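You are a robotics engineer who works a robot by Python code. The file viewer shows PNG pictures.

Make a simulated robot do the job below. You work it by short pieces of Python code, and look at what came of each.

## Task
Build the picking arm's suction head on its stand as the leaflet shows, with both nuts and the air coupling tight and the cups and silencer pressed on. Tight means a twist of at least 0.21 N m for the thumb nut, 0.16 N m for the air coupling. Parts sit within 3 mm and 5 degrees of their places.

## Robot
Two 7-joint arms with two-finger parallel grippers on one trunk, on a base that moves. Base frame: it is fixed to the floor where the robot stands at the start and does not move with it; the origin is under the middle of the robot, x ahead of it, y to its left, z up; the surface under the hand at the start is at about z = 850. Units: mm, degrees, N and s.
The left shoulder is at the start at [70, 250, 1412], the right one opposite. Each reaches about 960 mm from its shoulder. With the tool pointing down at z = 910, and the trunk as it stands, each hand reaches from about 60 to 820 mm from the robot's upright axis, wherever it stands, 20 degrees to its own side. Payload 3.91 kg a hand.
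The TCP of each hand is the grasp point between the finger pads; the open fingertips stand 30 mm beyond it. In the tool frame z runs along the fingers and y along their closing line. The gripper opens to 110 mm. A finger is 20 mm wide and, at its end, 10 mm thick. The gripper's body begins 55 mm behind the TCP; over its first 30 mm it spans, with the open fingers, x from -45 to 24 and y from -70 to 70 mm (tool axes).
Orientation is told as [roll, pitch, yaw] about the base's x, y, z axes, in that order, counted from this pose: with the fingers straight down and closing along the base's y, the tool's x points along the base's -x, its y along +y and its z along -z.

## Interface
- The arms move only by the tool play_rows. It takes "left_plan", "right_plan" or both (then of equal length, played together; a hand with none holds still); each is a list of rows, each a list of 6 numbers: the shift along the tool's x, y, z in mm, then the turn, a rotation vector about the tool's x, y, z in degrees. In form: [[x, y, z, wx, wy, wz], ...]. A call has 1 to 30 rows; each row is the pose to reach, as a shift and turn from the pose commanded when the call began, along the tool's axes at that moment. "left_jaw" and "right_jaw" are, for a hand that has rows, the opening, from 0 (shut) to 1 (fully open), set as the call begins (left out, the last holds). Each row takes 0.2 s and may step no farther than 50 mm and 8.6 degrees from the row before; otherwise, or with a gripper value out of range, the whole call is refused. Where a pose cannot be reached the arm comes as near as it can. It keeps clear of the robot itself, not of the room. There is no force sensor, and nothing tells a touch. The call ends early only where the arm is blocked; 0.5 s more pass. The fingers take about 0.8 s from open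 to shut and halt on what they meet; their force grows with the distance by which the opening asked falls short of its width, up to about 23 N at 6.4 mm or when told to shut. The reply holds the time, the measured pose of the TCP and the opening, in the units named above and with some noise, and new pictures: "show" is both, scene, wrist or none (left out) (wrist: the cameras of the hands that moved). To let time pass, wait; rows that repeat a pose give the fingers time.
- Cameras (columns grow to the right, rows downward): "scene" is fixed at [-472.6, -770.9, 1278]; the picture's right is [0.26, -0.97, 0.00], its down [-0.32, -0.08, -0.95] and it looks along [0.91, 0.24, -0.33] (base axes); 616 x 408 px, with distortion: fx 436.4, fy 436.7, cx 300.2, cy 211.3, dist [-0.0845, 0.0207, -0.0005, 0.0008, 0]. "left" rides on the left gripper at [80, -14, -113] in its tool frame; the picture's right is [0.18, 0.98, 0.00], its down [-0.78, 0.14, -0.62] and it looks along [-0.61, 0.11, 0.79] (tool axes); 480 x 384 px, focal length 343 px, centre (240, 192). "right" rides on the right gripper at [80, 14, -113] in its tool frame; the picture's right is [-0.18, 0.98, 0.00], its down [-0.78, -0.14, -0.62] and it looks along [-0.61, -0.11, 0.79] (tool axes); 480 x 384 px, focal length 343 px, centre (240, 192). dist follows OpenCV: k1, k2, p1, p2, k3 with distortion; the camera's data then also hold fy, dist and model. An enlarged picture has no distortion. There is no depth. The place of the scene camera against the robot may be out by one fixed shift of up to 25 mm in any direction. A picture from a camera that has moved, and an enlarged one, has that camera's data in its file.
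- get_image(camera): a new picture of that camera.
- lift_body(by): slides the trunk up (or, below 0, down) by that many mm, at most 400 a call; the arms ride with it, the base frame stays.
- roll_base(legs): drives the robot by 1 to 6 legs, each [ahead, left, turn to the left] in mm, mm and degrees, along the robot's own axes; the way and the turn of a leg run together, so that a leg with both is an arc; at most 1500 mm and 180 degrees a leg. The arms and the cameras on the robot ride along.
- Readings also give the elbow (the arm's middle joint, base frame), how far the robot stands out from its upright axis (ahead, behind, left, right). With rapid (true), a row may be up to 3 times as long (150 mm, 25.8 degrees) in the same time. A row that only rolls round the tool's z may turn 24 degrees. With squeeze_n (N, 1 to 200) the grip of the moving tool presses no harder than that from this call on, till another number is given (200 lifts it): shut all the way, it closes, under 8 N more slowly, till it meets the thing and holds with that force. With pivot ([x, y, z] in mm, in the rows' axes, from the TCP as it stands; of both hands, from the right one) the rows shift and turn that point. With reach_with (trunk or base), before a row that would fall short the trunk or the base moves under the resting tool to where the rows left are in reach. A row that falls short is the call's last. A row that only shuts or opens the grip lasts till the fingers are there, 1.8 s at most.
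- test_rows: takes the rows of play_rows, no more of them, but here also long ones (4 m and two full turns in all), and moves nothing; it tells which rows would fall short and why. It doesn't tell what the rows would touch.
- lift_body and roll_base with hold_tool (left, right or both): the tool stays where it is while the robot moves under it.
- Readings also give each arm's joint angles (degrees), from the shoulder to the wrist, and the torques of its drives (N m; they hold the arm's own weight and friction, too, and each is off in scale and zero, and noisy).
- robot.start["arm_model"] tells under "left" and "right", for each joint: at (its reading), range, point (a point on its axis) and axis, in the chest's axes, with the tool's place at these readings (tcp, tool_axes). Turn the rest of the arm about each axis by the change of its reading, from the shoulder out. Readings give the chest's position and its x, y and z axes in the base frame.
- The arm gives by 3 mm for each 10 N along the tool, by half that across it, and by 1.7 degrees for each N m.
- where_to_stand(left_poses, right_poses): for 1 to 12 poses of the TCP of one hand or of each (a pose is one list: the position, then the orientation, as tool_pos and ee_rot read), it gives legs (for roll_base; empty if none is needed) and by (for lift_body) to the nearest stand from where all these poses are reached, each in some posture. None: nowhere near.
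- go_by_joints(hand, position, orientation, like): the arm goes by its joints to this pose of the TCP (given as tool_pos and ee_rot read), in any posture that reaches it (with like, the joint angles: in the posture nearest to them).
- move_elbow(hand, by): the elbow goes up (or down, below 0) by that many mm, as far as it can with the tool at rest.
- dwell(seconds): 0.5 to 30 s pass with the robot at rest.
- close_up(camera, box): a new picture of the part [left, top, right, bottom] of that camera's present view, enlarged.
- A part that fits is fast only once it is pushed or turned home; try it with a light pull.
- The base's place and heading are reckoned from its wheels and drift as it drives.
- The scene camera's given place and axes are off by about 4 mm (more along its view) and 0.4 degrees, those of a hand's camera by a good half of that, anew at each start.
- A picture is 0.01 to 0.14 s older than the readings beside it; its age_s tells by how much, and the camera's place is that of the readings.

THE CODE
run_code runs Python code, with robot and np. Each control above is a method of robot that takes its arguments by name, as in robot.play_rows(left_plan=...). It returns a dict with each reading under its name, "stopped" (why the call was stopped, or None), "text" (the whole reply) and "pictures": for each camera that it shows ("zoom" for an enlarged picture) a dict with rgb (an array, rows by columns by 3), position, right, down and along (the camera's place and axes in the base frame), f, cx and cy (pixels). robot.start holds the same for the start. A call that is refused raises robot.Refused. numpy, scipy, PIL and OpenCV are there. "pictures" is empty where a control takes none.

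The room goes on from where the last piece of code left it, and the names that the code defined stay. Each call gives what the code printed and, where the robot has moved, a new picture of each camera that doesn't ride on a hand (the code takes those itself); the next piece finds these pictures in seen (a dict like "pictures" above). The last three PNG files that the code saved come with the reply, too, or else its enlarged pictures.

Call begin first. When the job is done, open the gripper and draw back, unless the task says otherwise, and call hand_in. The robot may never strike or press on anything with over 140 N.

Request:
begin()

```text
The code runs in /workdir/runs/start0.
time: 0.0
left_tool_pos: [534.6, -93.0, 1150.0]
left_ee_rot: [0.1, 0.0, 0.1]
left_width: 109.8
left_joint angles: [103.1, 1.3, -116.3, 89.2, -75.3, 64.8, -98.3]
left_joint torques: [23.74, 3.6, 8.58, -1.33, -0.06, -0.06, -0.1]
left_elbow: [461.8, 241.2, 1495.3]
right_tool_pos: [401.5, -523.5, 1123.2]
right_ee_rot: [0.0, 0.0, 0.0]
right_width: 110.0
right_joint angles: [-15.9, 66.7, 17.1, 117.1, 69.7, -99.7, 18.6]
right_joint torques: [7.02, 18.74, 9.35, 3.04, -0.09, -0.06, 0.06]
right_elbow: [43.9, -619.1, 1260.7]
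trunk travel left (down, up): [-847.0, 93.0]
robot x, y, heading: [1.8, -0.1, -0.1]
stands out: [580.0, 290.0, 317.0, 702.0]
chest position: [3.5, -2.9, 1411.5]
chest axes: [[1.0, 0.0, -0.0032], [0.0, 1.0, 0.0021], [0.0032, -0.0021, 1.0]]
at 0 s; pictures: scene
```

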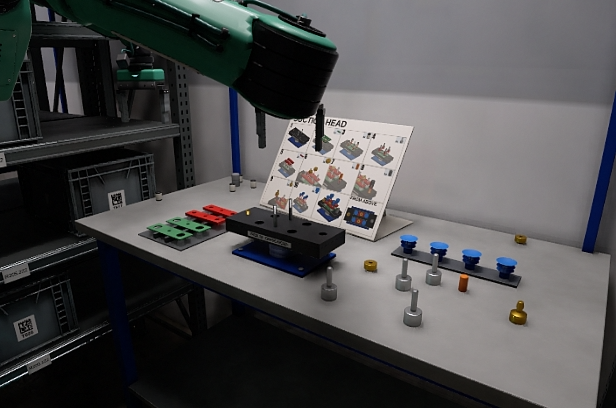

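```python
from PIL import Image
import json
def save(p,name):
    Image.fromarray(np.asarray(p['rgb']).astype(np.uint8)).save(name)
r=robot.close_up(camera='scene',box=[255,110,425,245]); save(r['pictures']['zoom'],'a.png'); print(r['text'])
r=robot.get_image(camera='left'); save(r['pictures']['left'],'b.png'); print(r['text'])
r=robot.get_image(camera='right'); save(r['pictures']['right'],'c.png')
print(robot.start['arm_model'])
print([k for k in robot.start])
```

```text
3.02 times; it has an f, cx and cy of its own
taken
{'left': {'at': [103.12, 1.28, -116.31, 89.23, -75.28, 64.82, -98.32], 'range': [[-66.0, 170.0], [-23.0, 147.0], [-147.0, 147.0], [2.0, 144.0], [-164.0, 164.0], [-115.0, 115.0], [-172.0, 172.0]], 'point': [[65.5, 177.4, 0.2], [65.5, 253.0, 0.0], [182.3, 255.8, 27.6], [457.1, 244.2, 83.5], [492.5, 138.8, 38.3], [526.4, -86.8, -67.8], [526.7, -87.0, -122.8]], 'axis': [[0.0, -1.0, 0.0021], [-0.2301, 0.0021, 0.9732], [-0.9729, -0.0229, -0.23], [0.1966, 0.4412, -0.8756], [-0.1346, 0.8967, 0.4216], [0.9893, 0.1458, 0.0055], [-0.0061, 0.0033, 1.0]], 'slides': [False, False, False, False, False, False, False], 'tcp': [527.5, -87.5, -257.8], 'tool_axes': [[-1.0, -0.0011, -0.0061], [-0.0011, 1.0, -0.0033], [0.0061, -0.0033, -1.0]]}, 'right': {'at': [-15.95, 66.67, 17.1, 117.09, 69.68, -99.73, 18.6], 'range': [[-66.0, 170.0], [-23.0, 147.0], [-147.0, 147.0], [2.0, 144.0], [-164.0, 164.0], [-115.0, 115.0], [-172.0, 172.0]], 'point': [[65.5, -171.4, 0.9], [65.5, -247.0, 1.1], [52.6, -357.3, -44.4], [42.4, -616.9, -150.6], [160.0, -597.1, -136.8], [394.8, -517.8, -93.3], [395.1, -518.0, -148.3]], 'axis': [[0.0, -1.0, 0.0021], [-0.9624, 0.0006, 0.2717], [-0.1076, -0.9191, -0.3792], [-0.0445, -0.3765, 0.9253], [0.9332, 0.3149, 0.173], [0.3189, -0.9478, 0.005], [0.0053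, -0.0035, -1.0]], 'slides': [False, False, False, False, False, False, False], 'tcp': [395.8, -518.5, -283.3], 'tool_axes': [[-1.0, 0.0001, -0.0053], [0.0001, 1.0, -0.0035], [0.0053, -0.0035, -1.0]]}}
['stopped', 'text', 'time', 'left_tool_pos', 'left_ee_rot', 'left_width', 'left_joint angles', 'left_joint torques', 'left_elbow', 'right_tool_pos', 'right_ee_rot', 'right_width', 'right_joint angles', 'right_joint torques', 'right_elbow', 'trunk travel left (down, up)', 'robot x, y, heading', 'stands out', 'chest position', 'chest axes', 'pictures', 'arm_model']
at 0 s; pictures: a.png, b.png, c.png
```

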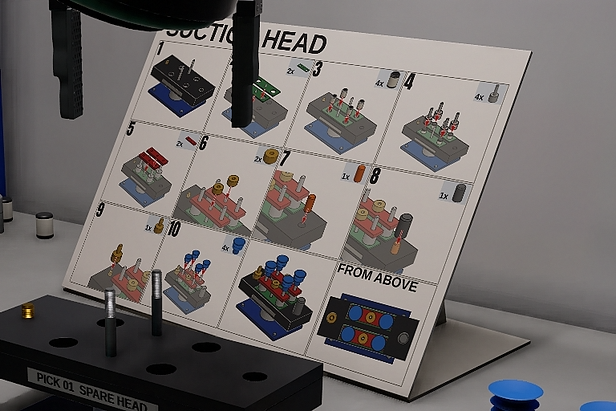

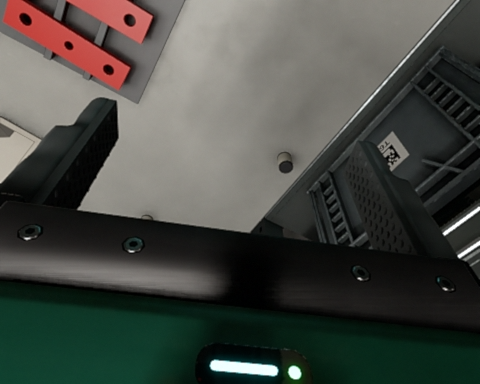

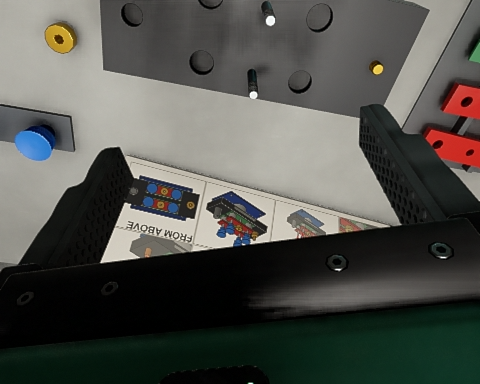

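```python
import cv2, time
from scipy.spatial.transform import Rotation as Rot
R0=np.diag([-1.,1,-1])
def e2R(e): return Rot.from_euler('xyz',e,degrees=True).as_matrix()@R0
def R2e(R): return Rot.from_matrix(R@R0).as_euler('xyz',degrees=True)
def ray(p,u,v):
    if 'dist' in p and p['dist'] is not None:
        K=np.array([[p['f'],0,p['cx']],[0,p.get('fy',p['f']),p['cy']],[0,0,1.]])
        x,y=cv2.undistortPoints(np.array([[[u,v]]],float),K,np.array(p['dist'],float))[0,0]
    else:
        x=(u-p['cx'])/p['f']; y=(v-p['cy'])/p['f']
    d=np.array(p['right'])*x+np.array(p['down'])*y+np.array(p['along'])
    return np.array(p['position'],float), d/np.linalg.norm(d)
def onz(p,u,v,z):
    o,d=ray(p,u,v); return o+d*(z-o[2])/d[2]
def proj(p,X):
    X=np.array(X,float)-np.array(p['position'])
    z=X@np.array(p['along'])
    x=X@np.array(p['right'])/z; y=X@np.array(p['down'])/z
    if 'dist' in p and p['dist'] is not None:
        k1,k2,p1,p2,k3=p['dist']; r2=x*x+y*y; s=1+k1*r2+k2*r2*r2+k3*r2**3
        x,y=x*s+2*p1*x*y+p2*(r2+2*x*x), y*s+p1*(r2+2*y*y)+2*p2*x*y
    return np.stack([p['f']*x+p['cx'],p.get('fy',p['f'])*y+p['cy']],-1)
def tri(obs):
    A=np.zeros((3,3));b=np.zeros(3)
    rs=[ray(p,u,v) for p,u,v in obs]
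    for o,d in rs:
        M=np.eye(3)-np.outer(d,d);A+=M;b+=M@o
    X=np.linalg.solve(A,b)
    return X,[round(float(np.linalg.norm(np.cross(X-o,d))),2) for o,d in rs]
np.set_printoptions(precision=2,suppress=True)
def zoom(cam,box,name=None):
    p=robot.close_up(camera=cam,box=[float(b) for b in box])['pictures']['zoom']
    if name: save(p,name)
    return p
def pic(cam,name=None):
    p=robot.get_image(camera=cam)['pictures'][cam]
    if name: save(p,name)
    return p
S0=robot.start['pictures']['scene']
print({k:v for k,v in S0.items() if k!='rgb'})
z1=zoom('scene',[130,160,300,272],'a.png')
z2=zoom('scene',[300,215,470,335],'b.png')
z3=zoom('scene',[440,215,610,335],'c.png')
print({k:v for k,v in z1.items() if k!='rgb'})
for n,(u,v) in dict(stem1=(329,297),stem2=(403,287),stem3=(433,282),stem4=(413,322),nut1=(370,268),nut2=(521,241),orange=(463,290),coup=(518,320),cup1=(408,253),cup4=(506,277),sp1=(159,200),sp2=(233,190),sp3=(236,184),sp4=(253,186),green=(175,238),red=(210,220),leafL=(259,205),leafR=(374,241),tabFL=(76,220),tabBR=(609,254),tabFR=(550,408)).items():
    print(n,onz(S0,u,v,850))
```

```text
{'position': array([-472.6, -770.9, 1278. ]), 'right': array([ 0.26, -0.97,  0.  ]), 'down': array([-0.32, -0.08, -0.95]), 'along': array([ 0.91,  0.24, -0.33]), 'f': 436.4, 'cx': 300.2, 'cy': 211.3, 'fy': 436.7, 'dist': array([-0.08,  0.02, -0.  ,  0.  ,  0.  ]), 'model': 'radial', 'age_s': 0.039}
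{'position': array([-472.6, -770.9, 1278. ]), 'right': array([ 0.26, -0.97,  0.  ]), 'down': array([-0.32, -0.08, -0.95]), 'along': array([ 0.91,  0.24, -0.33]), 'f': 1556.2, 'cx': 616.5, 'cy': 188.2, 'age_s': 0.039}
stem1 [ 251.99 -634.14  850.  ]
stem2 [ 327.81 -770.4   850.  ]
stem3 [ 364.44 -829.72  850.  ]
stem4 [ 204.4  -793.13  850.  ]
nut1 [ 396.77 -696.28  850.  ]
nut2 [  645.27 -1054.94   850.  ]
orange [ 344.36 -887.75  850.  ]
coup [ 254.4  -975.36  850.  ]
cup1 [ 498.59 -774.61  850.  ]
cup4 [ 424.71 -982.33  850.  ]
sp1 [713.83  26.2  850.  ]
sp2 [ 884.1  -163.71  850.  ]
sp3 [ 959.97 -142.96  850.  ]
sp4 [ 950.48 -213.3   850.  ]
green [ 438.15 -194.09  850.  ]
red [ 584.35 -221.75  850.  ]
leafL [ 749.23 -310.    850.  ]
leafR [ 551.31 -688.92  850.  ]
tabFL [480.88 157.96 850.  ]
tabBR [  611.22 -1251.81   850.  ]
tabFR [  37.59 -977.23  850.  ]
at 0 s; pictures: a.png, b.png, c.png
```

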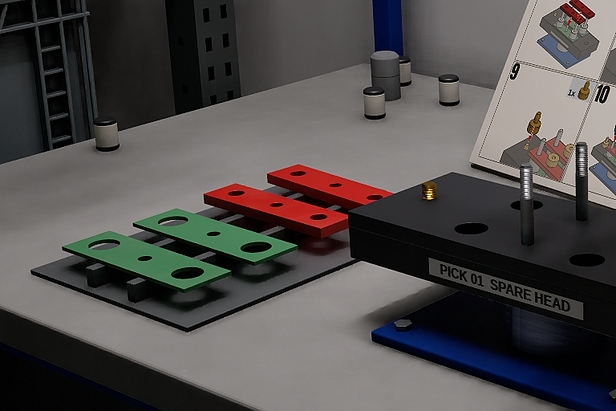

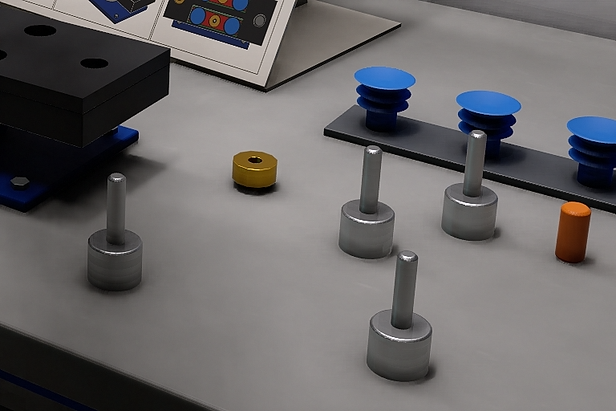

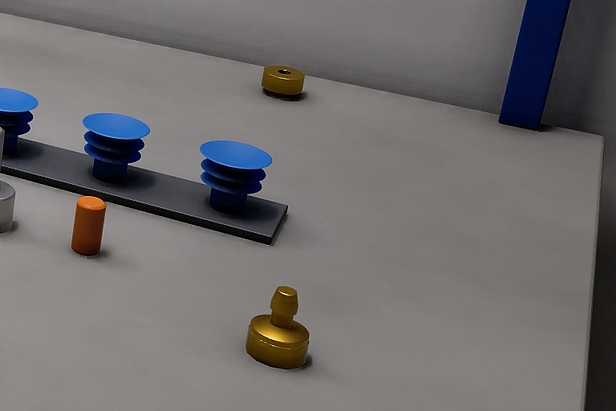

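```python
z1=zoom('scene',[280,118,375,182],'a.png')
z2=zoom('scene',[325,125,420,190],'b.png')
z3=zoom('scene',[258,160,353,225],'c.png')
```

```text
at 0 s; pictures: a.png, b.png, c.png
```

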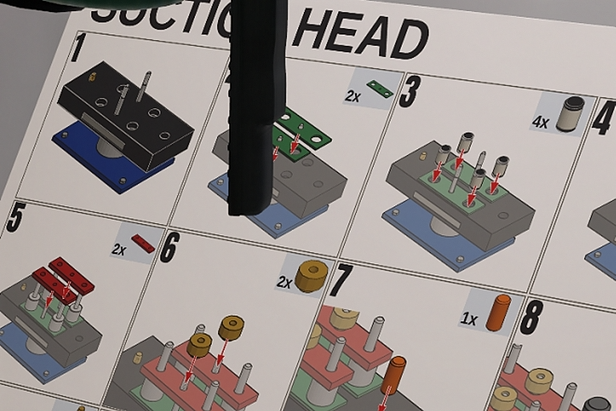

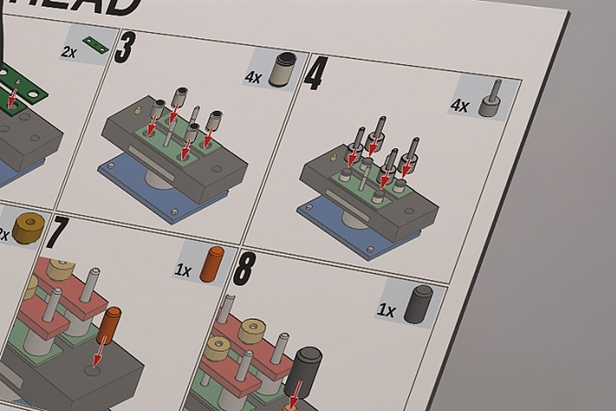

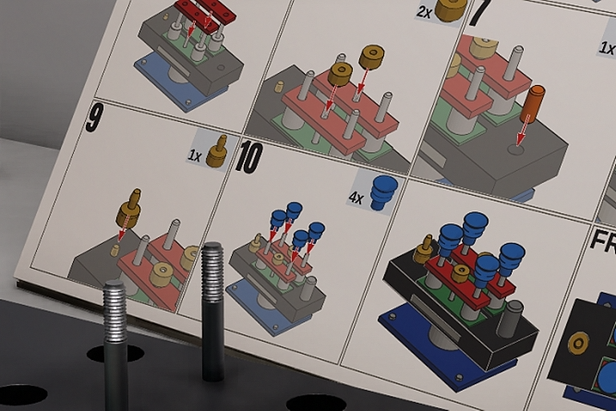

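```python
rs=[robot.dwell(seconds=0.5) for i in range(5)]
for r in rs: print(r['time'],r['right_tool_pos'],r['right_ee_rot'],r['left_tool_pos'],r['left_ee_rot'],r['right_width'],r['right_joint torques'])
print(rs[-1]['text'])
np.set_printoptions(precision=4,suppress=True)
p=pic('right'); print({k:v for k,v in p.items() if k!='rgb'})
p=pic('right'); print({k:v for k,v in p.items() if k!='rgb'})
print({k:v for k,v in S0.items() if k!='rgb'})
np.set_printoptions(precision=2,suppress=True)
print([m for m in dir(robot) if not m.startswith('_')])
```

```text
0.5 [401.8, -524.0, 1122.8] [0.1, 0.0, 0.0] [534.5, -92.9, 1150.1] [0.1, 0.1, 0.1] 110.0 [7.29, 19.32, 8.79, 3.17, -0.08, -0.08, 0.09]
1.0 [401.8, -524.0, 1122.9] [0.1, 0.0, 0.0] [534.5, -92.8, 1150.2] [0.1, 0.1, 0.1] 110.0 [6.86, 18.36, 9.3, 2.68, -0.03, 0.0, 0.08]
1.5 [401.7, -523.9, 1122.9] [0.1, 0.0, 0.0] [534.5, -92.8, 1150.2] [0.1, 0.1, 0.1] 110.0 [6.73, 18.43, 9.39, 2.98, -0.13, -0.01, 0.08]
2.0 [401.7, -523.9, 1122.9] [0.1, 0.0, 0.0] [534.5, -92.8, 1150.2] [0.1, 0.1, 0.1] 110.0 [7.39, 19.01, 8.99, 3.3, -0.08, 0.02, 0.0]
2.5 [401.7, -523.9, 1122.9] [0.1, 0.0, 0.0] [534.5, -92.8, 1150.2] [0.1, 0.1, 0.1] 110.0 [7.27, 19.17, 9.52, 2.98, -0.06, -0.06, -0.01]
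time: 2.5
left_tool_pos: [534.5, -92.8, 1150.2]
left_ee_rot: [0.1, 0.1, 0.1]
left_width: 109.8
left_joint angles: [103.1, 1.3, -116.3, 89.2, -75.2, 64.9, -98.4]
left_joint torques: [24.74, 2.26, 8.56, -2.0, -0.04, -0.08, -0.08]
left_elbow: [461.8, 241.2, 1495.3]
right_tool_pos: [401.7, -523.9, 1122.9]
right_ee_rot: [0.1, 0.0, 0.0]
right_width: 110.0
right_joint angles: [-15.9, 66.7, 17.0, 117.0, 69.7, -99.7, 18.5]
right_joint torques: [7.27, 19.17, 9.52, 2.98, -0.06, -0.06, -0.01]
right_elbow: [46.0, -620.4, 1258.6]
trunk travel left (down, up): [-847.0, 93.0]
robot x, y, heading: [1.8, -0.1, -0.1]
stands out: [580.0, 290.0, 317.0, 702.0]
chest position: [3.5, -2.9, 1411.5]
chest axes: [[1.0, 0.0, -0.0032], [0.0, 1.0, 0.0021], [0.0032, -0.0021, 1.0]]
{'position': array([ 322.7, -509.5, 1233.5]), 'right': array([0.1787, 0.9839, 0.0014]), 'down': array([ 0.7766, -0.142 ,  0.6137]), 'along': array([ 0.604 , -0.1087, -0.7895]), 'f': 343.2, 'cx': 240.0, 'cy': 192.0, 'age_s': 0.033}
{'position': array([ 322.7, -509.5, 1233.5]), 'right': array([0.1787, 0.9839, 0.0014]), 'down': array([ 0.7766, -0.142 ,  0.6137]), 'along': array([ 0.604 , -0.1087, -0.7895]), 'f': 343.2, 'cx': 240.0, 'cy': 192.0, 'age_s': 0.033}
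{'position': array([-472.6, -770.9, 1278. ]), 'right': array([ 0.2585, -0.966 ,  0.    ]), 'down': array([-0.3154, -0.0844, -0.9452]), 'along': array([ 0.913 ,  0.2444, -0.3265]), 'f': 436.4, 'cx': 300.2, 'cy': 211.3, 'fy': 436.7, 'dist': array([-0.0845,  0.0207, -0.0005,  0.0008,  0.    ]), 'model': 'radial', 'age_s': 0.039}
['Refused', 'start']
at 3 s; pictures: scene
```

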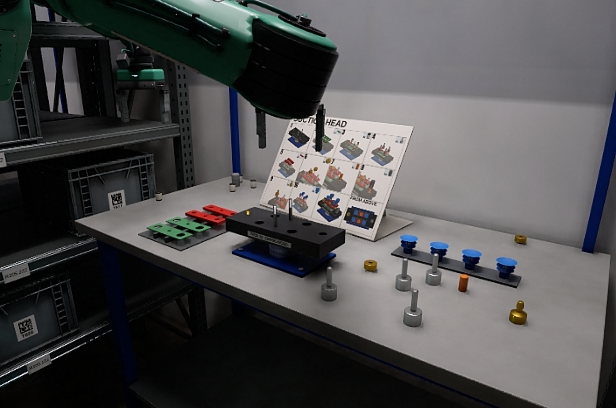

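```python
LAST=rs[-1]
def upd(r):
    global LAST
    if 'right_tool_pos' in r: LAST=r
    if r.get('stopped'): print('STOPPED:',r['stopped'])
    return r
def pose(h): return np.array(LAST[h+'_tool_pos'],float), e2R(LAST[h+'_ee_rot'])
def st(h=None):
    for k in ([h] if h else ['left','right']):
        print(k,LAST[k+'_tool_pos'],LAST[k+'_ee_rot'],'w',LAST[k+'_width'],'q',LAST[k+'_joint angles'],'elb',LAST[k+'_elbow'])
def wait(s=0.5): return upd(robot.dwell(seconds=s))
def play(h,rows,jaw=None,**kw):
    a={h+'_plan':[[float(x) for x in r] for r in rows]}
    if jaw is not None: a[h+'_jaw']=float(jaw)
    a.update(kw)
    return upd(robot.play_rows(**a))
def mkrows(dp,rv,step,rstep):
    n=int(max(1,np.ceil(np.linalg.norm(dp)/step),np.ceil(np.linalg.norm(rv)/rstep)))
    return n
def move(h,p=None,R=None,step=30,rstep=7,jaw=None,fix=0,**kw):
    p0,Rc=pose(h)
    p=p0 if p is None else np.array(p,float)
    if R is None: R=Rc
    R=np.array(R,float)
    if R.shape==(3,): R=e2R(R)
    while True:
        p0,Rc=pose(h)
        dp=Rc.T@(p-p0); rv=Rot.from_matrix(Rc.T@R).as_rotvec(degrees=True)
        n=mkrows(dp,rv,step,rstep)
        m=min(n,30)
        rows=[list(dp*(i+1)/n)+list(rv*(i+1)/n) for i in range(m)]
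        r=play(h,rows,jaw,**kw); jaw=None
        if r.get('stopped'): return r
        if n<=30: break
    for i in range(fix):
        p0,Rc=pose(h)
        dp=Rc.T@(p-p0); rv=Rot.from_matrix(Rc.T@R).as_rotvec(degrees=True)
        if np.linalg.norm(dp)<0.15 and np.linalg.norm(rv)<0.12: break
        if np.linalg.norm(dp)>8: print('far from goal',dp); break
        r=play(h,[list(dp)+list(rv)]*2)
    return r
def shift(h,d,step=30,jaw=None,hold=0,**kw):
    p0,Rc=pose(h); dp=Rc.T@np.array(d,float)
    n=mkrows(dp,np.zeros(3),step,7)
    return play(h,[list(dp*(i+1)/n)+[0,0,0] for i in range(n)]+[list(dp)+[0,0,0]]*hold,jaw,**kw)
def grip(h,w,**kw):
    return play(h,[[0]*6],min(1,max(0,w/110.)),**kw)
def test(h,p,R):
    p0,Rc=pose(h); R=np.array(R,float)
    if R.shape==(3,): R=e2R(R)
    dp=Rc.T@(np.array(p,float)-p0); rv=Rot.from_matrix(Rc.T@R).as_rotvec(degrees=True)
    return robot.test_rows(**{h+'_plan':[[float(x) for x in list(dp)+list(rv)]]})['text']
a=zoom('right',[90,0,440,130],'a.png')
b=zoom('right',[105,150,285,265],'b.png')
c=zoom('left',[0,0,200,130],'c.png')
print(a['rgb'].shape,b['rgb'].shape)
```

```text
(384, 480, 3) (384, 480, 3)
at 3 s; pictures: a.png, b.png, c.png
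```

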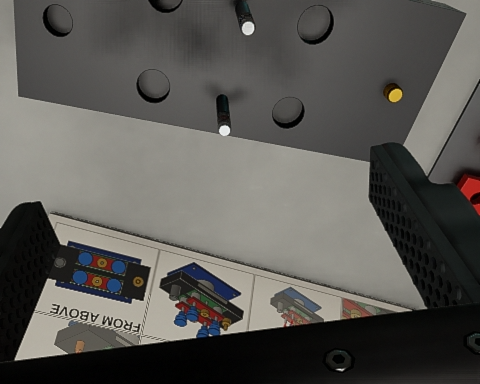

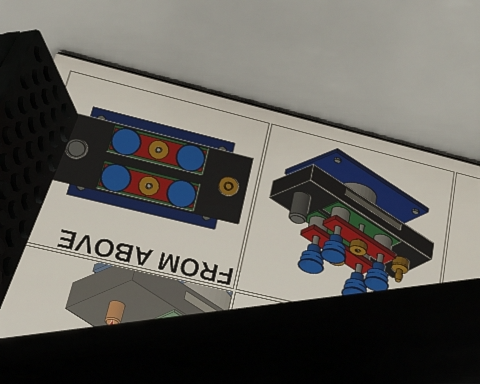

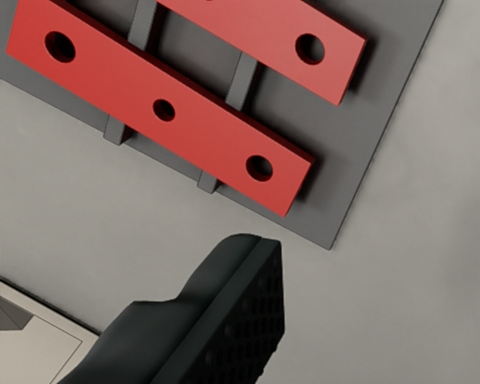

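```python
pr=pic('right')
print(tri([(S0,275.6,205.5),(pr,270,20)]))
print(tri([(S0,290.5,199.5),(pr,253,95)]))
print(tri([(S0,248.5,210.5),(pr,377,68)]))
print(tri([(S0,322.5,233.5),(pr,132,14)]))
r=move('right',[370,-520,1090],[0,0,-21],fix=1); st()
p=pic('right','a.png')
```

```text
(array([ 373.59, -494.31,  984.29]), [4.42, 4.42])
(array([ 421.87, -513.47,  985.23]), [4.37, 4.37])
(array([ 434.48, -407.84,  943.92]), [5.61, 5.61])
(array([ 360.54, -599.06,  936.42]), [2.86, 2.86])
left [534.5, -92.9, 1150.2] [0.1, 0.1, 0.1] w 109.8 q [103.1, 1.3, -116.3, 89.2, -75.2, 64.9, -98.4] elb [461.8, 241.2, 1495.3]
right [369.8, -520.8, 1090.0] [-0.2, 0.1, -20.8] w 110.0 q [-24.8, 61.7, 22.6, 120.2, 65.2, -98.5, 37.5] elb [7.3, -606.9, 1237.0]
at 5 s; pictures: scene, a.png
```

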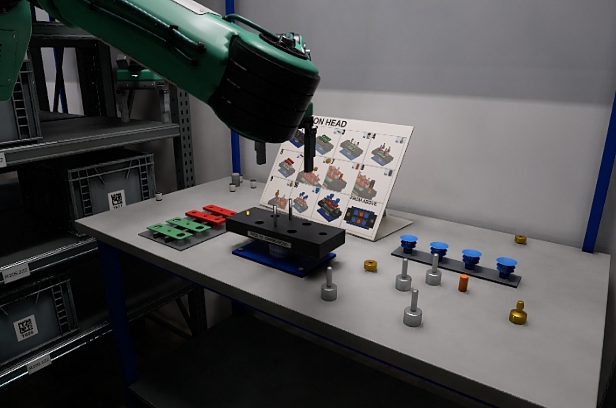

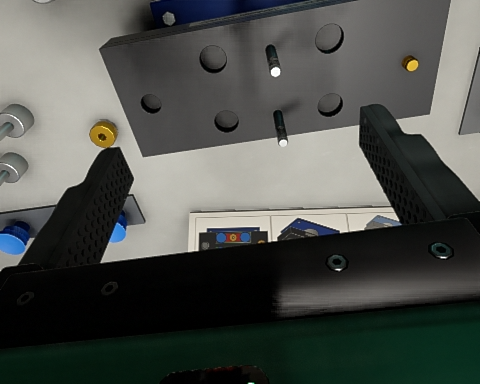

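```python
print(test('left',[400,150,1130],[0,40,0]))
r=move('left',[450,150,1150],[0,0,0]); st('left')
r=move('left',[400,150,1130],[0,35,0]); st('left')
pl=pic('left','a.png')
```

```text
every row is in reach
STOPPED: stopped in row 8 (left hand): the arm was blocked; the commanded pose is now the measured one
left [482.0, 64.5, 1154.1] [-0.8, -0.6, -0.6] w 109.8 q [112.3, 20.4, -126.1, 114.6, -81.2, 55.9, -95.6] elb [424.6, 374.8, 1545.1]
STOPPED: stopped in row 3 (left hand): the arm was blocked; the commanded pose is now the measured one
left [470.4, 63.9, 1160.1] [-0.9, 4.2, -1.5] w 109.8 q [113.5, 20.6, -127.0, 114.3, -74.1, 55.9, -100.8] elb [427.7, 371.9, 1553.4]
at 9 s; pictures: scene, a.png
```

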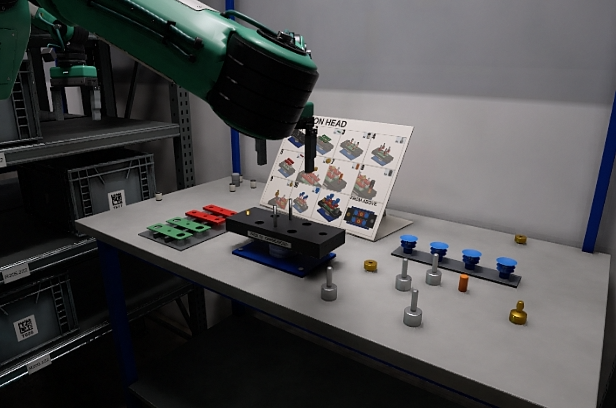

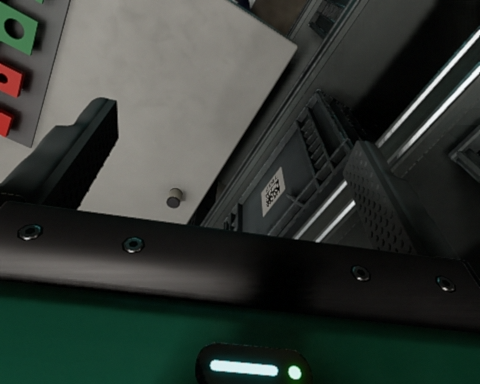

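```python
print(LAST['text'])
class Stop(Exception): pass
def upd(r,ok=False):
    global LAST
    if 'right_tool_pos' in r: LAST=r
    if r.get('stopped'):
        print('STOPPED:',r['stopped'])
        if not ok: raise Stop(r['stopped'])
    return r
r=move('left',[530,-80,1150],[0,0,0],step=15); st('left')
print(LAST['text'])
z=zoom('scene',[0,0,240,160],'a.png')
```

```text
time: 9.1
left_tool_pos: [470.4, 63.9, 1160.1]
left_ee_rot: [-0.9, 4.2, -1.5]
left_width: 109.8
left_joint angles: [113.5, 20.6, -127.0, 114.3, -74.1, 55.9, -100.8]
left_joint torques: [21.57, -0.21, 7.61, -0.72, 0.1, 0.01, -0.13]
left_elbow: [427.7, 371.9, 1553.4]
right_tool_pos: [367.8, -522.9, 1089.2]
right_ee_rot: [-0.1, 0.2, -21.1]
right_width: 110.0
right_joint angles: [-25.3, 61.8, 22.6, 119.8, 65.2, -97.8, 37.3]
right_joint torques: [4.8, 17.06, 8.81, 3.83, -0.1, 0.13, 0.04]
right_elbow: [7.1, -606.7, 1240.7]
left joints allow a turn about the tool's z of: [70.0, -290.0]
trunk travel left (down, up): [-848.0, 92.0]
robot x, y, heading: [2.8, 3.0, -0.4]
stands out: [531.0, 290.0, 452.0, 689.0]
chest position: [4.0, -2.3, 1413.3]
chest axes: [[1.0, -0.0045, -0.0028], [0.0045, 1.0, 0.002], [0.0028, -0.002, 1.0]]
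stopped in row 3 (left hand): the arm was blocked; the commanded pose is now the measured one
left [529.1, -79.2, 1151.1] [-0.2, 0.1, 0.1] w 109.8 q [107.6, 1.3, -121.8, 92.4, -70.9, 59.2, -98.8] elb [455.9, 237.8, 1526.6]
time: 12.4
left_tool_pos: [529.1, -79.2, 1151.1]
left_ee_rot: [-0.2, 0.1, 0.1]
left_width: 109.8
left_joint angles: [107.6, 1.3, -121.8, 92.4, -70.9, 59.2, -98.8]
left_joint torques: [23.41, 3.27, 7.82, -2.22, -0.04, -0.16, -0.05]
left_elbow: [455.9, 237.8, 1526.6]
right_tool_pos: [367.3, -522.7, 1089.5]
right_ee_rot: [-0.1, 0.1, -21.2]
right_width: 110.0
right_joint angles: [-25.3, 61.8, 22.4, 119.9, 65.0, -97.7, 37.5]
right_joint torques: [4.89, 17.4, 8.9, 4.04, -0.08, -0.1, 0.06]
right_elbow: [7.8, -604.6, 1243.2]
left joints allow a turn about the tool's z of: [70.0, -290.0]
trunk travel left (down, up): [-848.0, 92.0]
robot x, y, heading: [0.0, -2.1, 0.1]
stands out: [575.0, 290.0, 319.0, 689.0]
chest position: [5.6, -2.7, 1414.7]
chest axes: [[1.0, -0.0054, -0.0029], [0.0054, 1.0, 0.0021], [0.0029, -0.0021, 1.0]]
at 12 s; pictures: scene, a.png
```

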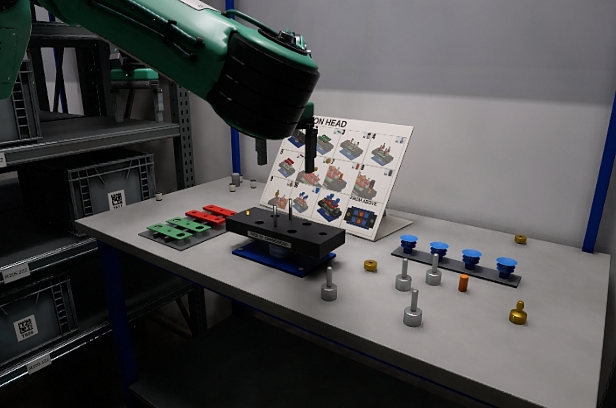

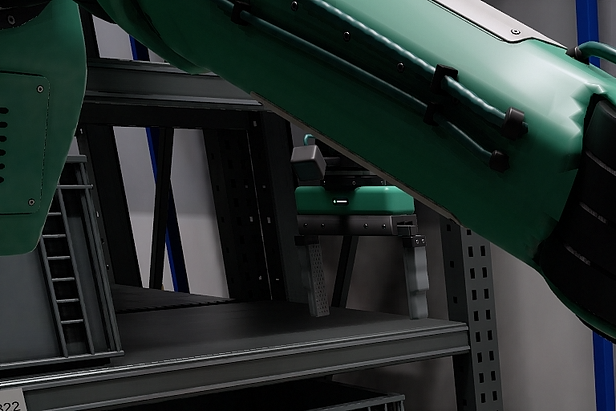

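```python
print(test('right',[330,-450,1120],[0,35,-21]))
r=move('right',[330,-450,1120],[0,35,-21],step=20,rstep=5); st('right')
p=pic('right','a.png')
```

```text
every row is in reach
right [330.1, -450.0, 1120.0] [0.2, 35.2, -20.8] w 110.0 q [3.8, 76.6, -16.0, 114.3, 99.5, -107.8, 51.2] elb [95.8, -638.8, 1319.7]
at 14 s; pictures: scene, a.png
```

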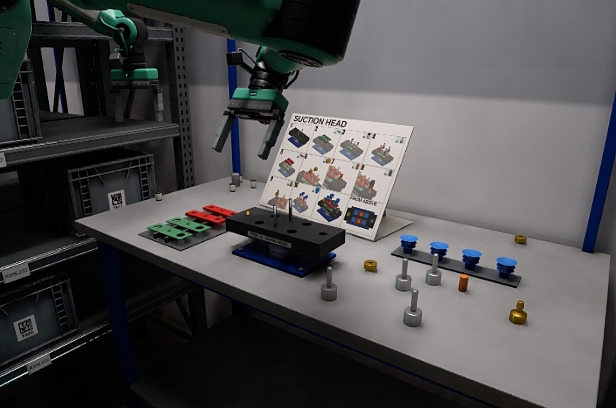

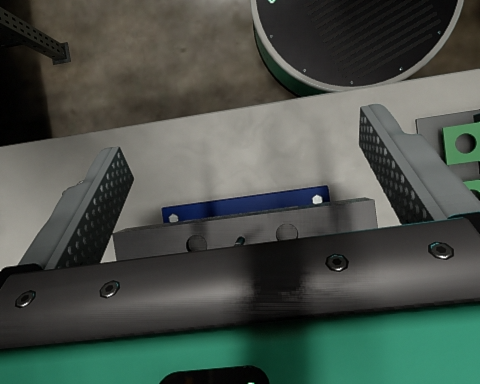

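```python
TY=-21.3
def T(X):
    c,s=np.cos(np.radians(TY)),np.sin(np.radians(TY)); X=np.array(X,float)
    return np.array([c*X[0]+s*X[1],-s*X[0]+c*X[1]]+list(X[2:]))
print('post',onz(p,60,52,0),T(onz(p,60,52,0)), T(onz(p,0,20,0)))
print('edge',T(onz(p,0,147,850)),T(onz(p,479,69,850)))
for z in (200,250,300,350): print(z,onz(p,251,10,z),onz(p,350,93,z),onz(p,463,5,z))
z1=zoom('scene',[283,118,378,182],'a.png')
z2=zoom('scene',[305,175,400,240],'b.png')
z3=zoom('scene',[210,160,290,214],'c.png')
```

```text
post [-464.79 -921.84    0.  ] [  -98.18 -1027.71     0.  ] [ -260.23 -1248.66     0.  ]
edge [ 390.13 -626.49  850.  ] [390.84 -48.47 850.  ]
200 [-125.86 -260.94  200.  ] [ 238.76 -128.86  200.  ] [181.91 256.23 200.  ]
250 [-104.01 -269.26  250.  ] [ 243.38 -143.42  250.  ] [189.22 223.47 250.  ]
300 [ -82.16 -277.58  300.  ] [ 248.01 -157.98  300.  ] [196.52 190.71 300.  ]
350 [ -60.31 -285.91  350.  ] [ 252.63 -172.54  350.  ] [203.83 157.96 350.  ]
at 14 s; pictures: a.png, b.png, c.png
```

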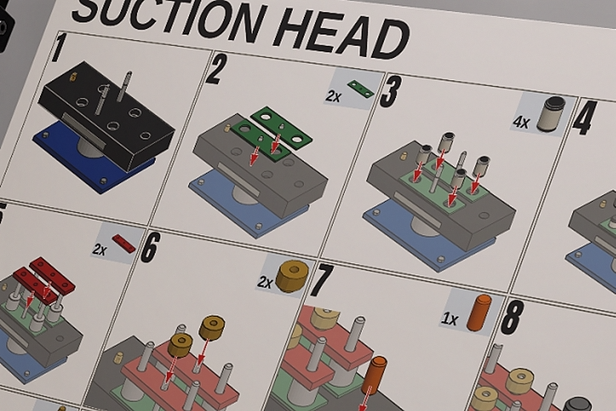

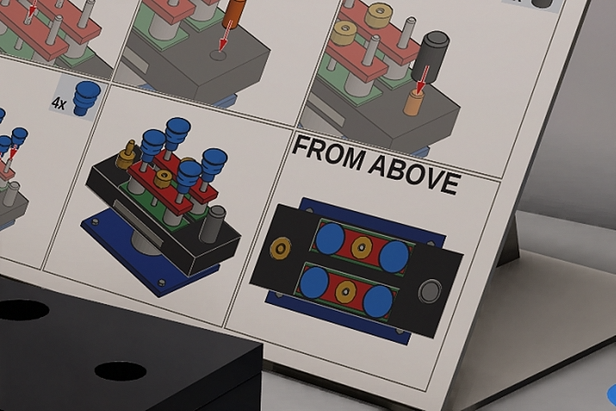

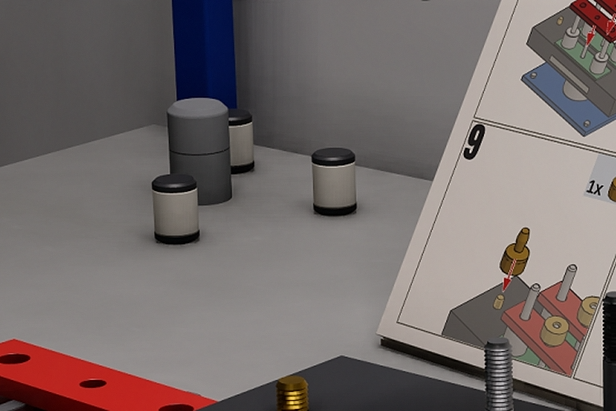

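```python
r=move('right',[400,-380,1170],[0,0,0],step=20,rstep=5); st()
print(LAST['stands out'],LAST['robot x, y, heading'])
r=upd(robot.roll_base(legs=[[0,0,-21.3],[40,-80,0]])); st(); print(LAST['stands out'],LAST['robot x, y, heading'])
```

```text
left [529.6, -78.1, 1151.8] [-0.2, 0.1, 0.1] w 109.8 q [107.8, 1.4, -121.7, 92.4, -70.8, 59.3, -98.9] elb [455.0, 239.3, 1523.3]
right [400.2, -381.9, 1171.6] [-0.1, 0.2, 0.2] w 110.0 q [19.6, 71.2, -20.0, 131.4, 76.7, -102.2, 45.9] elb [127.5, -625.6, 1292.4]
[576.0, 290.0, 319.0, 713.0] [0.0, -2.1, 0.1]
left [475.8, -348.6, 1150.2] [0.0, 0.1, -20.4] w 109.8 q [107.8, 1.5, -121.7, 92.6, -70.9, 59.2, -98.8] elb [520.5, -24.8, 1522.9]
right [249.4, -587.4, 1171.9] [-0.2, 0.1, -20.4] w 110.0 q [19.7, 71.0, -20.0, 131.4, 76.8, -102.4, 46.1] elb [-88.5, -722.2, 1289.0]
[575.0, 290.0, 318.0, 714.0] [7.6, -90.4, -20.9]
at 19 s; pictures: scene
```

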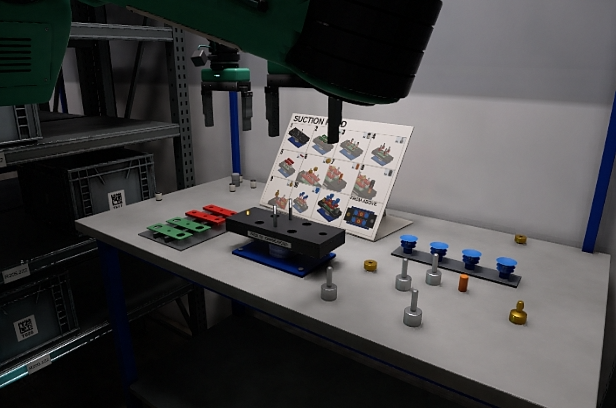

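```python
def B(X):
    c,s=np.cos(np.radians(TY)),np.sin(np.radians(TY)); X=np.array(X,float)
    return np.array([c*X[0]-s*X[1],s*X[0]+c*X[1]]+list(X[2:]))
def ori(yaw=0,pitch=0,roll=0): return e2R([roll,pitch,yaw+TY])
def guard():
    l=T(LAST['left_elbow']); r=T(LAST['right_elbow'])
    if l[1]>430: raise Stop('left elbow near rack %s'%l)
    if r[1]<-850 and r[0]<100: raise Stop('right elbow near post %s'%r)
    for e in (l,r):
        if e[2]<1080 and e[0]>300: raise Stop('elbow low %s'%e)
def go(h,p=None,R=None,step=25,rstep=6,chunk=4,fix=1,jaw=None):
    p0,Rc=pose(h)
    p=p0 if p is None else np.array(p,float)
    R=Rc if R is None else R
    for it in range(40):
        p0,Rc=pose(h)
        dp=Rc.T@(p-p0); rv=Rot.from_matrix(Rc.T@R).as_rotvec(degrees=True)
        n=mkrows(dp,rv,step,rstep); m=n if n<=chunk+1 else chunk
        r=play(h,[list(dp*(i+1)/n)+list(rv*(i+1)/n) for i in range(m)],jaw); jaw=None
        guard()
        if m==n: break
    for i in range(fix):
        p0,Rc=pose(h)
        dp=Rc.T@(p-p0); rv=Rot.from_matrix(Rc.T@R).as_rotvec(degrees=True)
        if np.linalg.norm(dp)<0.2 and np.linalg.norm(rv)<0.15: break
        if np.linalg.norm(dp)>8 or np.linalg.norm(rv)>4: raise Stop('far from goal %s %s %s'%(dp,rv,LAST['text'][-300:]))
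        r=play(h,[list(dp)+list(rv)]*2)
    return r
def stt(h=None):
    for k in ([h] if h else ['left','right']):
        e=np.array(LAST[k+'_ee_rot'])-[0,0,TY]
        print(k,'T',T(LAST[k+'_tool_pos']),e,'w',LAST[k+'_width'],'q',LAST[k+'_joint angles'],'elbT',T(LAST[k+'_elbow']).round())
go('left',B([660,60,1100]),ori(10,-20)); stt()
pl1=pic('left','a.png')
```

```text
left T [ 660.64   59.44 1100.7 ] [  0.1 -20.1  10.3] w 109.8 q [101.9, 26.4, -126.3, 102.0, -109.0, 56.7, -86.2] elbT [ 470.  335. 1474.]
right T [ 445.99 -457.33 1172.5 ] [-0.2  0.1  0.9] w 110.0 q [19.5, 71.3, -19.8, 131.3, 76.9, -102.1, 45.8] elbT [ 179. -706. 1292.]
at 24 s; pictures: scene, a.png
```

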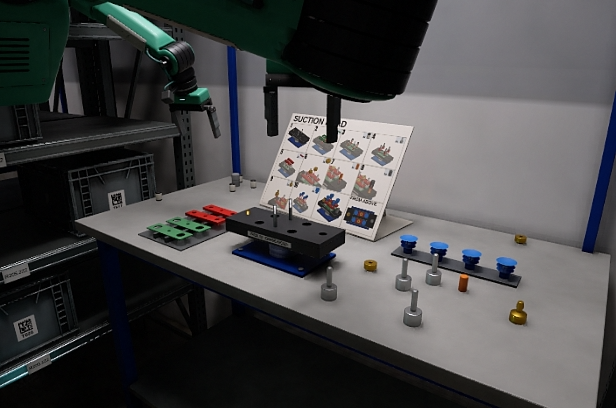

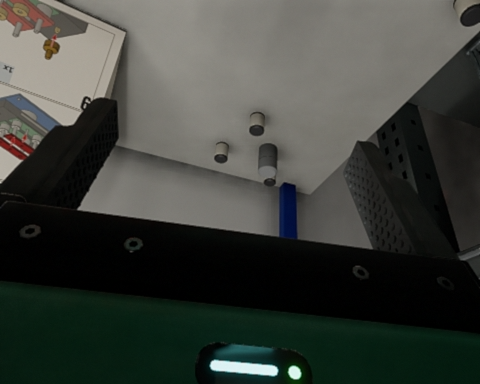

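```python
for n,(u,v) in dict(f2=(257,117),f4=(222,148),sil=(268,150),post=(288,186),corner=(311,194),leaf=(126,31),f1=(466,3)).items(): print(n,T(onz(pl1,u,v,850)))
go('left',B([780,130,1020]),ori(10,-10)); stt('left')
pl2=pic('left','a.png')
z=zoom('left',[160,20,360,180],'b.png')
```

```text
f2 [864.16 143.12 850.  ]
f4 [945.18 119.62 850.  ]
sil [921.06 184.5  850.  ]
post [995.79 255.54 850.  ]
corner [1001.51  303.81  850.  ]
leaf [802.81 -32.1  850.  ]
f1 [651.17 264.42 850.  ]
STOPPED: stopped in row 2 (left hand): the arm was blocked; the commanded pose is now the measured one
Traceback (most recent call last):
  File "code13", line 3, in <module>
    go('left',B([780,130,1020]),ori(10,-10)); stt('left')
    ~~^^^^^^^^^^^^^^^^^^^^^^^^^^^^^^^^^^^^^^
  File "code12", line 20, in go
    r=play(h,[list(dp*(i+1)/n)+list(rv*(i+1)/n) for i in range(m)],jaw); jaw=None
  File "code5", line 17, in play
    return upd(robot.play_rows(**a))
  File "code8", line 9, in upd
    if not ok: raise Stop(r['stopped'])
               ^^^^^^^^^^^^^^^^^^^^^^^^
Stop: stopped in row 2 (left hand): the arm was blocked; the commanded pose is now the measured one
at 27 s; pictures: scene
```

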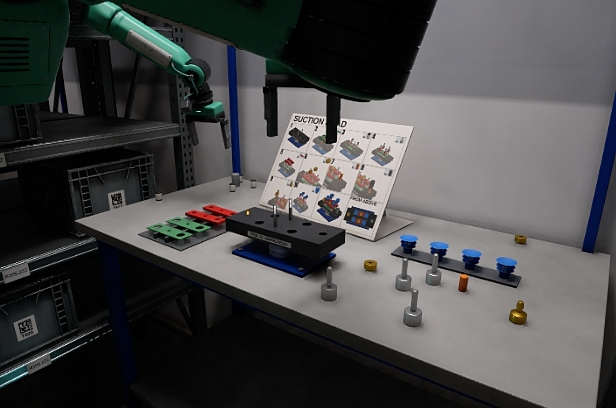

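```python
print(LAST['text']); stt()
z=zoom('scene',[60,0,260,133],'a.png')
pl=pic('left','b.png')
```

```text
time: 26.9
left_tool_pos: [732.4, -173.0, 1053.6]
left_ee_rot: [0.3, -14.0, -11.4]
left_width: 109.8
left_joint angles: [95.6, 24.2, -127.0, 79.9, -92.8, 51.0, -111.1]
left_joint torques: [26.99, 0.63, 7.79, -1.5, -0.03, -0.07, -0.11]
left_elbow: [564.2, 128.0, 1440.1]
right_tool_pos: [248.3, -586.3, 1172.4]
right_ee_rot: [-0.2, 0.1, -20.4]
right_width: 110.0
right_joint angles: [19.0, 71.3, -19.6, 131.3, 76.8, -102.0, 45.8]
right_joint torques: [10.18, 15.73, 8.42, 1.92, 0.0, -0.05, 0.06]
right_elbow: [-91.0, -722.1, 1292.8]
left joints allow a turn about the tool's z of: [60.0, -280.0]
trunk travel left (down, up): [-849.0, 91.0]
robot x, y, heading: [8.0, -89.6, -21.1]
stands out: [737.0, 290.0, 485.0, 713.0]
chest position: [12.2, -92.5, 1413.1]
chest axes: [[0.9346, -0.3557, -0.0029], [0.3557, 0.9346, 0.0017], [0.0021, -0.0026, 1.0]]
stopped in row 2 (left hand): the arm was blocked; the commanded pose is now the measured one
left T [ 745.21  104.86 1053.6 ] [  0.3 -14.    9.9] w 109.8 q [95.6, 24.2, -127.0, 79.9, -92.8, 51.0, -111.1] elbT [ 479.  324. 1440.]
right T [ 444.31 -456.06 1172.4 ] [-0.2  0.1  0.9] w 110.0 q [19.0, 71.3, -19.6, 131.3, 76.8, -102.0, 45.8] elbT [ 178. -706. 1293.]
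at 27 s; pictures: a.png, b.png
```

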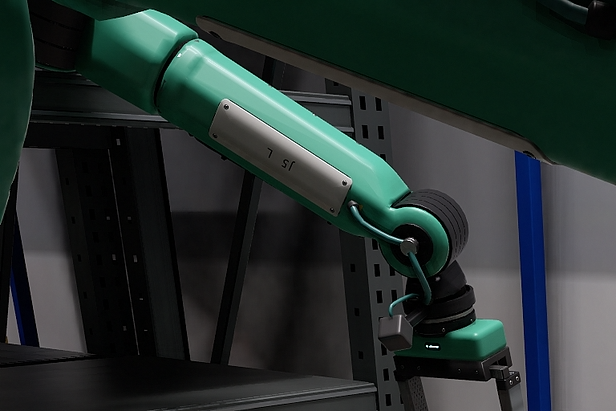

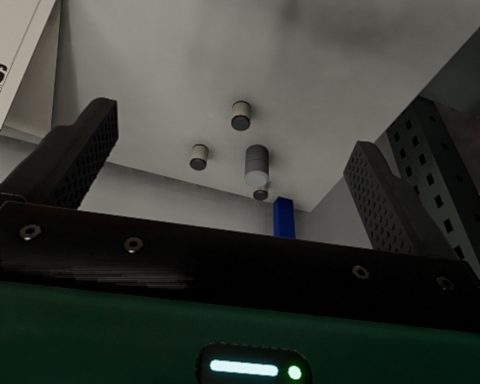

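```python
def hint(p1,u1,v1,p2,u2,v2):
    o1,d1=ray(p1,u1,v1);o2,d2=ray(p2,u2,v2)
    t=np.linalg.solve(np.array([d1[:2],-d2[:2]]).T,o2[:2]-o1[:2])
    return T(o1+t[0]*d1),T(o2+t[1]*d2)
print(hint(S0,183,130,pl,430,150))
print(hint(S0,183,130,pl1,400,130))
print(hint(S0,178,130,pl1,380,135))
def onY(p,u,v,Y):
    o,d=ray(p,u,v); o=T(o); d=T(d); return o+d*(Y-o[1])/d[1]
for Y in (340,400,450,500,570):
    print(Y,[onY(S0,u,v,Y).round() for u,v in [(178,124),(0,151),(172,31),(35,22),(0,270),(0,375)]])
s=pic('scene'); save(s,'a.png')
z=zoom('scene',[0,0,220,146],'b.png')
```

```text
(array([ 816.94,  332.6 , 1054.35]), array([816.94, 332.6 , 885.32]))
(array([ 881.17,  412.95, 1039.65]), array([881.17, 412.95, 758.49]))
(array([ 572.27,   47.13, 1108.66]), array([ 572.27,   47.13, 1155.35]))
340 [array([ 803.,  340., 1076.]), array([ 236.,  340., 1077.]), array([ 808.,  340., 1378.]), array([ 375.,  340., 1386.]), array([172., 340., 769.]), array([104., 340., 472.])]
400 [array([ 850.,  400., 1066.]), array([ 255.,  400., 1067.]), array([ 855.,  400., 1383.]), array([ 401.,  400., 1391.]), array([189., 400., 745.]), array([117., 400., 432.])]
450 [array([ 890.,  450., 1058.]), array([ 271.,  450., 1059.]), array([ 895.,  450., 1387.]), array([ 423.,  450., 1396.]), array([202., 450., 724.]), array([128., 450., 399.])]
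500 [array([ 929.,  500., 1050.]), array([ 287.,  500., 1050.]), array([ 934.,  500., 1391.]), array([ 444.,  500., 1400.]), array([216., 500., 703.]), array([139., 500., 367.])]
570 [array([ 984.,  570., 1038.]), array([ 310.,  570., 1039.]), array([ 989.,  570., 1397.]), array([ 475.,  570., 1406.]), array([235., 570., 674.]), array([154., 570., 321.])]
at 27 s; pictures: a.png, b.png
```

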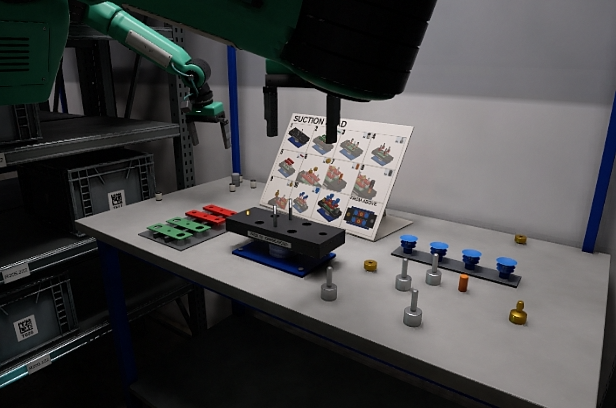

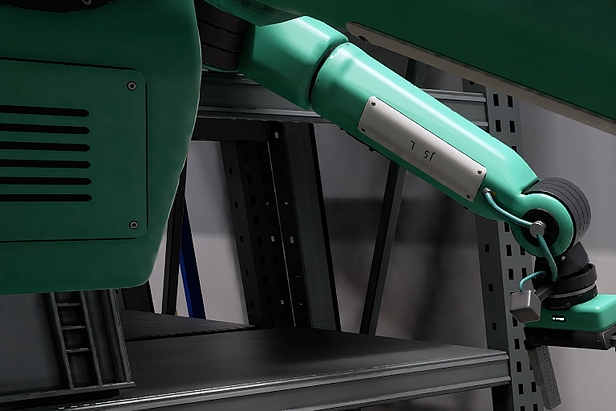

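```python
def guard():
    l=T(LAST['left_elbow']); r=T(LAST['right_elbow'])
    if l[1]>LIM: raise Stop('left elbow near rack %s'%l)
    if r[1]<-850 and r[0]<100: raise Stop('right elbow near post %s'%r)
    for e in (l,r):
        if e[2]<1080 and e[0]>300: raise Stop('elbow low %s'%e)
LIM=250
r=upd(robot.move_elbow(hand='right',by=-150)); stt('right')
r=upd(robot.roll_base(legs=[[0,-100,0]])); stt(); print(LAST['stands out'],LAST['robot x, y, heading'])
go('left',B([640,-110,1130]),ori(0,0),chunk=2); stt()
```

```text
right T [ 445.96 -456.7  1172.2 ] [-0.1  0.1  0.9] w 110.0 q [12.5, 59.5, -6.8, 131.3, 71.0, -114.4, 41.9] elbT [ 178. -675. 1217.]
left T [ 746.19    6.82 1053.7 ] [  0.3 -13.9   9.8] w 109.8 q [95.6, 24.2, -126.9, 79.8, -92.8, 51.1, -111.3] elbT [ 480.  226. 1439.]
right T [ 446.3  -553.38 1172.1 ] [-0.1  0.2  0.9] w 110.0 q [12.7, 59.5, -7.1, 131.3, 70.9, -114.5, 42.1] elbT [ 180. -771. 1219.]
[738.0, 290.0, 485.0, 683.0] [-28.6, -178.5, -20.9]
left T [ 640.82 -110.79 1129.  ] [ 0.  -0.1 -0.1] w 109.8 q [101.7, 19.2, -119.9, 92.1, -79.2, 64.0, -113.0] elbT [ 487.  192. 1479.]
right T [ 444.99 -553.04 1170.9 ] [-0.1  0.2  0.9] w 110.0 q [12.9, 59.6, -7.0, 131.3, 71.1, -114.7, 42.1] elbT [ 183. -771. 1217.]
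at 34 s; pictures: scene
```

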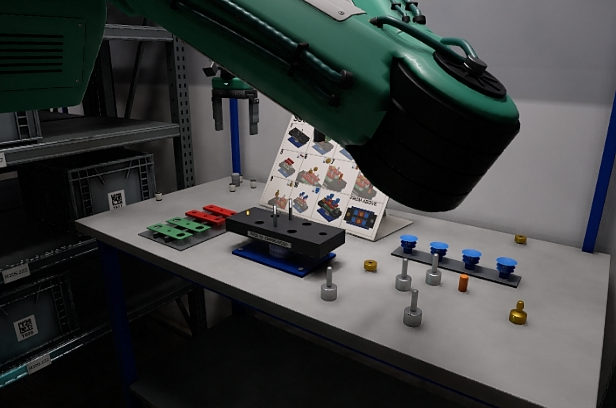

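```python
go('left',B([620,-130,1150]),ori(60,-15),chunk=2); stt('left')
plr=pic('left','a.png')
go('right',B([450,-520,1150]),ori(-60,-25),chunk=2); stt('right')
prr=pic('right','b.png')
```

```text
left T [ 619.84 -129.38 1150.2 ] [ -0.1 -15.   59.8] w 109.8 q [109.2, 9.4, -126.5, 96.1, -83.0, 67.3, -40.3] elbT [ 486.  124. 1532.]
right T [ 450.48 -521.16 1148.  ] [  0.1 -25.2 -59.9] w 110.0 q [40.8, 65.0, -54.2, 139.4, 48.1, -111.7, 121.7] elbT [ 246. -781. 1282.]
at 43 s; pictures: scene, a.png, b.png
```

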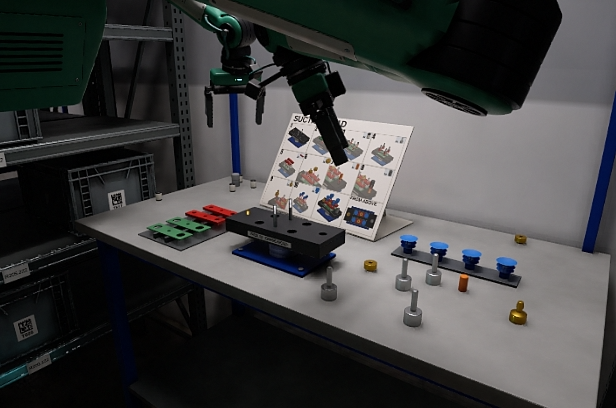

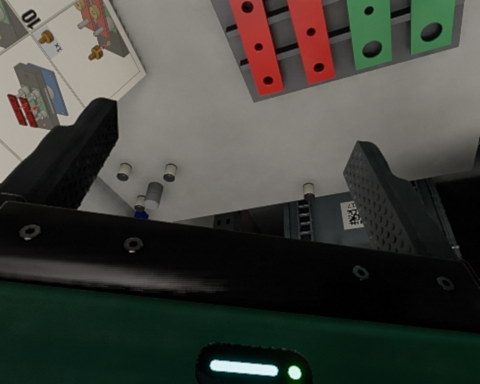

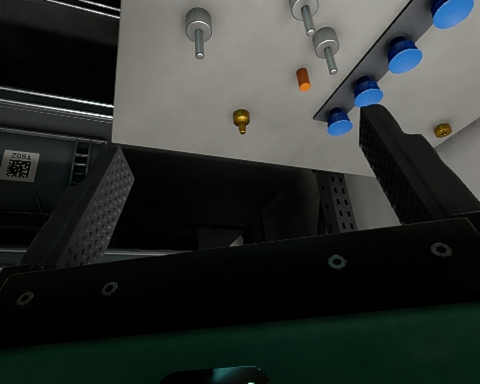

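```python
print('right edge',T(onz(prr,113,143,850)),T(onz(prr,370,177,850)))
print('left edge',T(onz(plr,170,222,850)),T(onz(plr,479,168,850)))
go('left',B([620,-130,1150]),ori(60,-55),chunk=2); stt('left')
plr2=pic('left','a.png')
print(test('right',B([450,-600,1200]),ori(-60,-55)))
```

```text
right edge [ 397.08 -937.46  850.  ] [ 950.92 -931.08  850.  ]
left edge [953.93 300.7  850.  ] [374.59 297.51 850.  ]
left T [ 619.82 -129.6  1148.7 ] [  0.1 -55.1  59.9] w 109.8 q [106.6, -8.1, -133.3, 91.7, -97.6, 94.6, -24.9] elbT [ 492.    5. 1513.]
every row is in reach
at 47 s; pictures: scene, a.png
```

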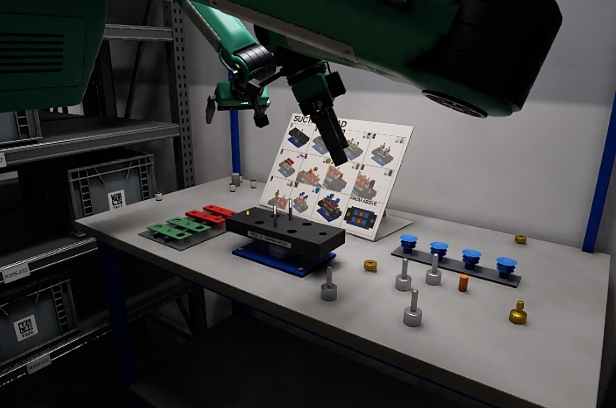

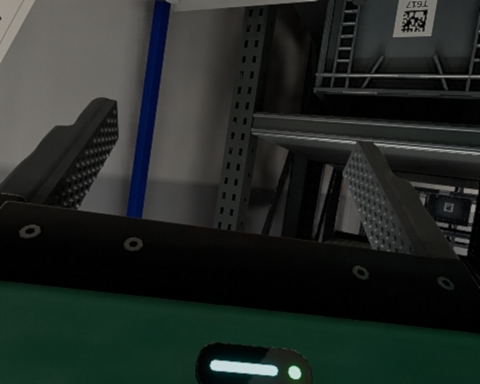

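```python
X,e=tri([(plr2,251,133),(S0,179,124)]); print(T(X),e)
go('left',B([620,-130,1150]),ori(0,0),chunk=2); stt('left')
go('right',B([450,-450,1150]),ori(0,0),chunk=2); stt('right')
```

```text
[ 834.49  374.11 1065.8 ] [4.16, 4.16]
left T [ 621.56 -131.61 1148.5 ] [0.  0.2 0. ] w 109.8 q [101.3, 18.8, -115.8, 94.6, -80.2, 67.2, -109.0] elbT [ 487.  190. 1479.]
right T [ 449.79 -449.73 1149.8 ] [-0.1  0.2 -0.3] w 110.0 q [46.7, 61.9, -54.3, 133.5, 73.5, -100.1, 64.7] elbT [ 271. -772. 1284.]
at 60 s; pictures: scene
```

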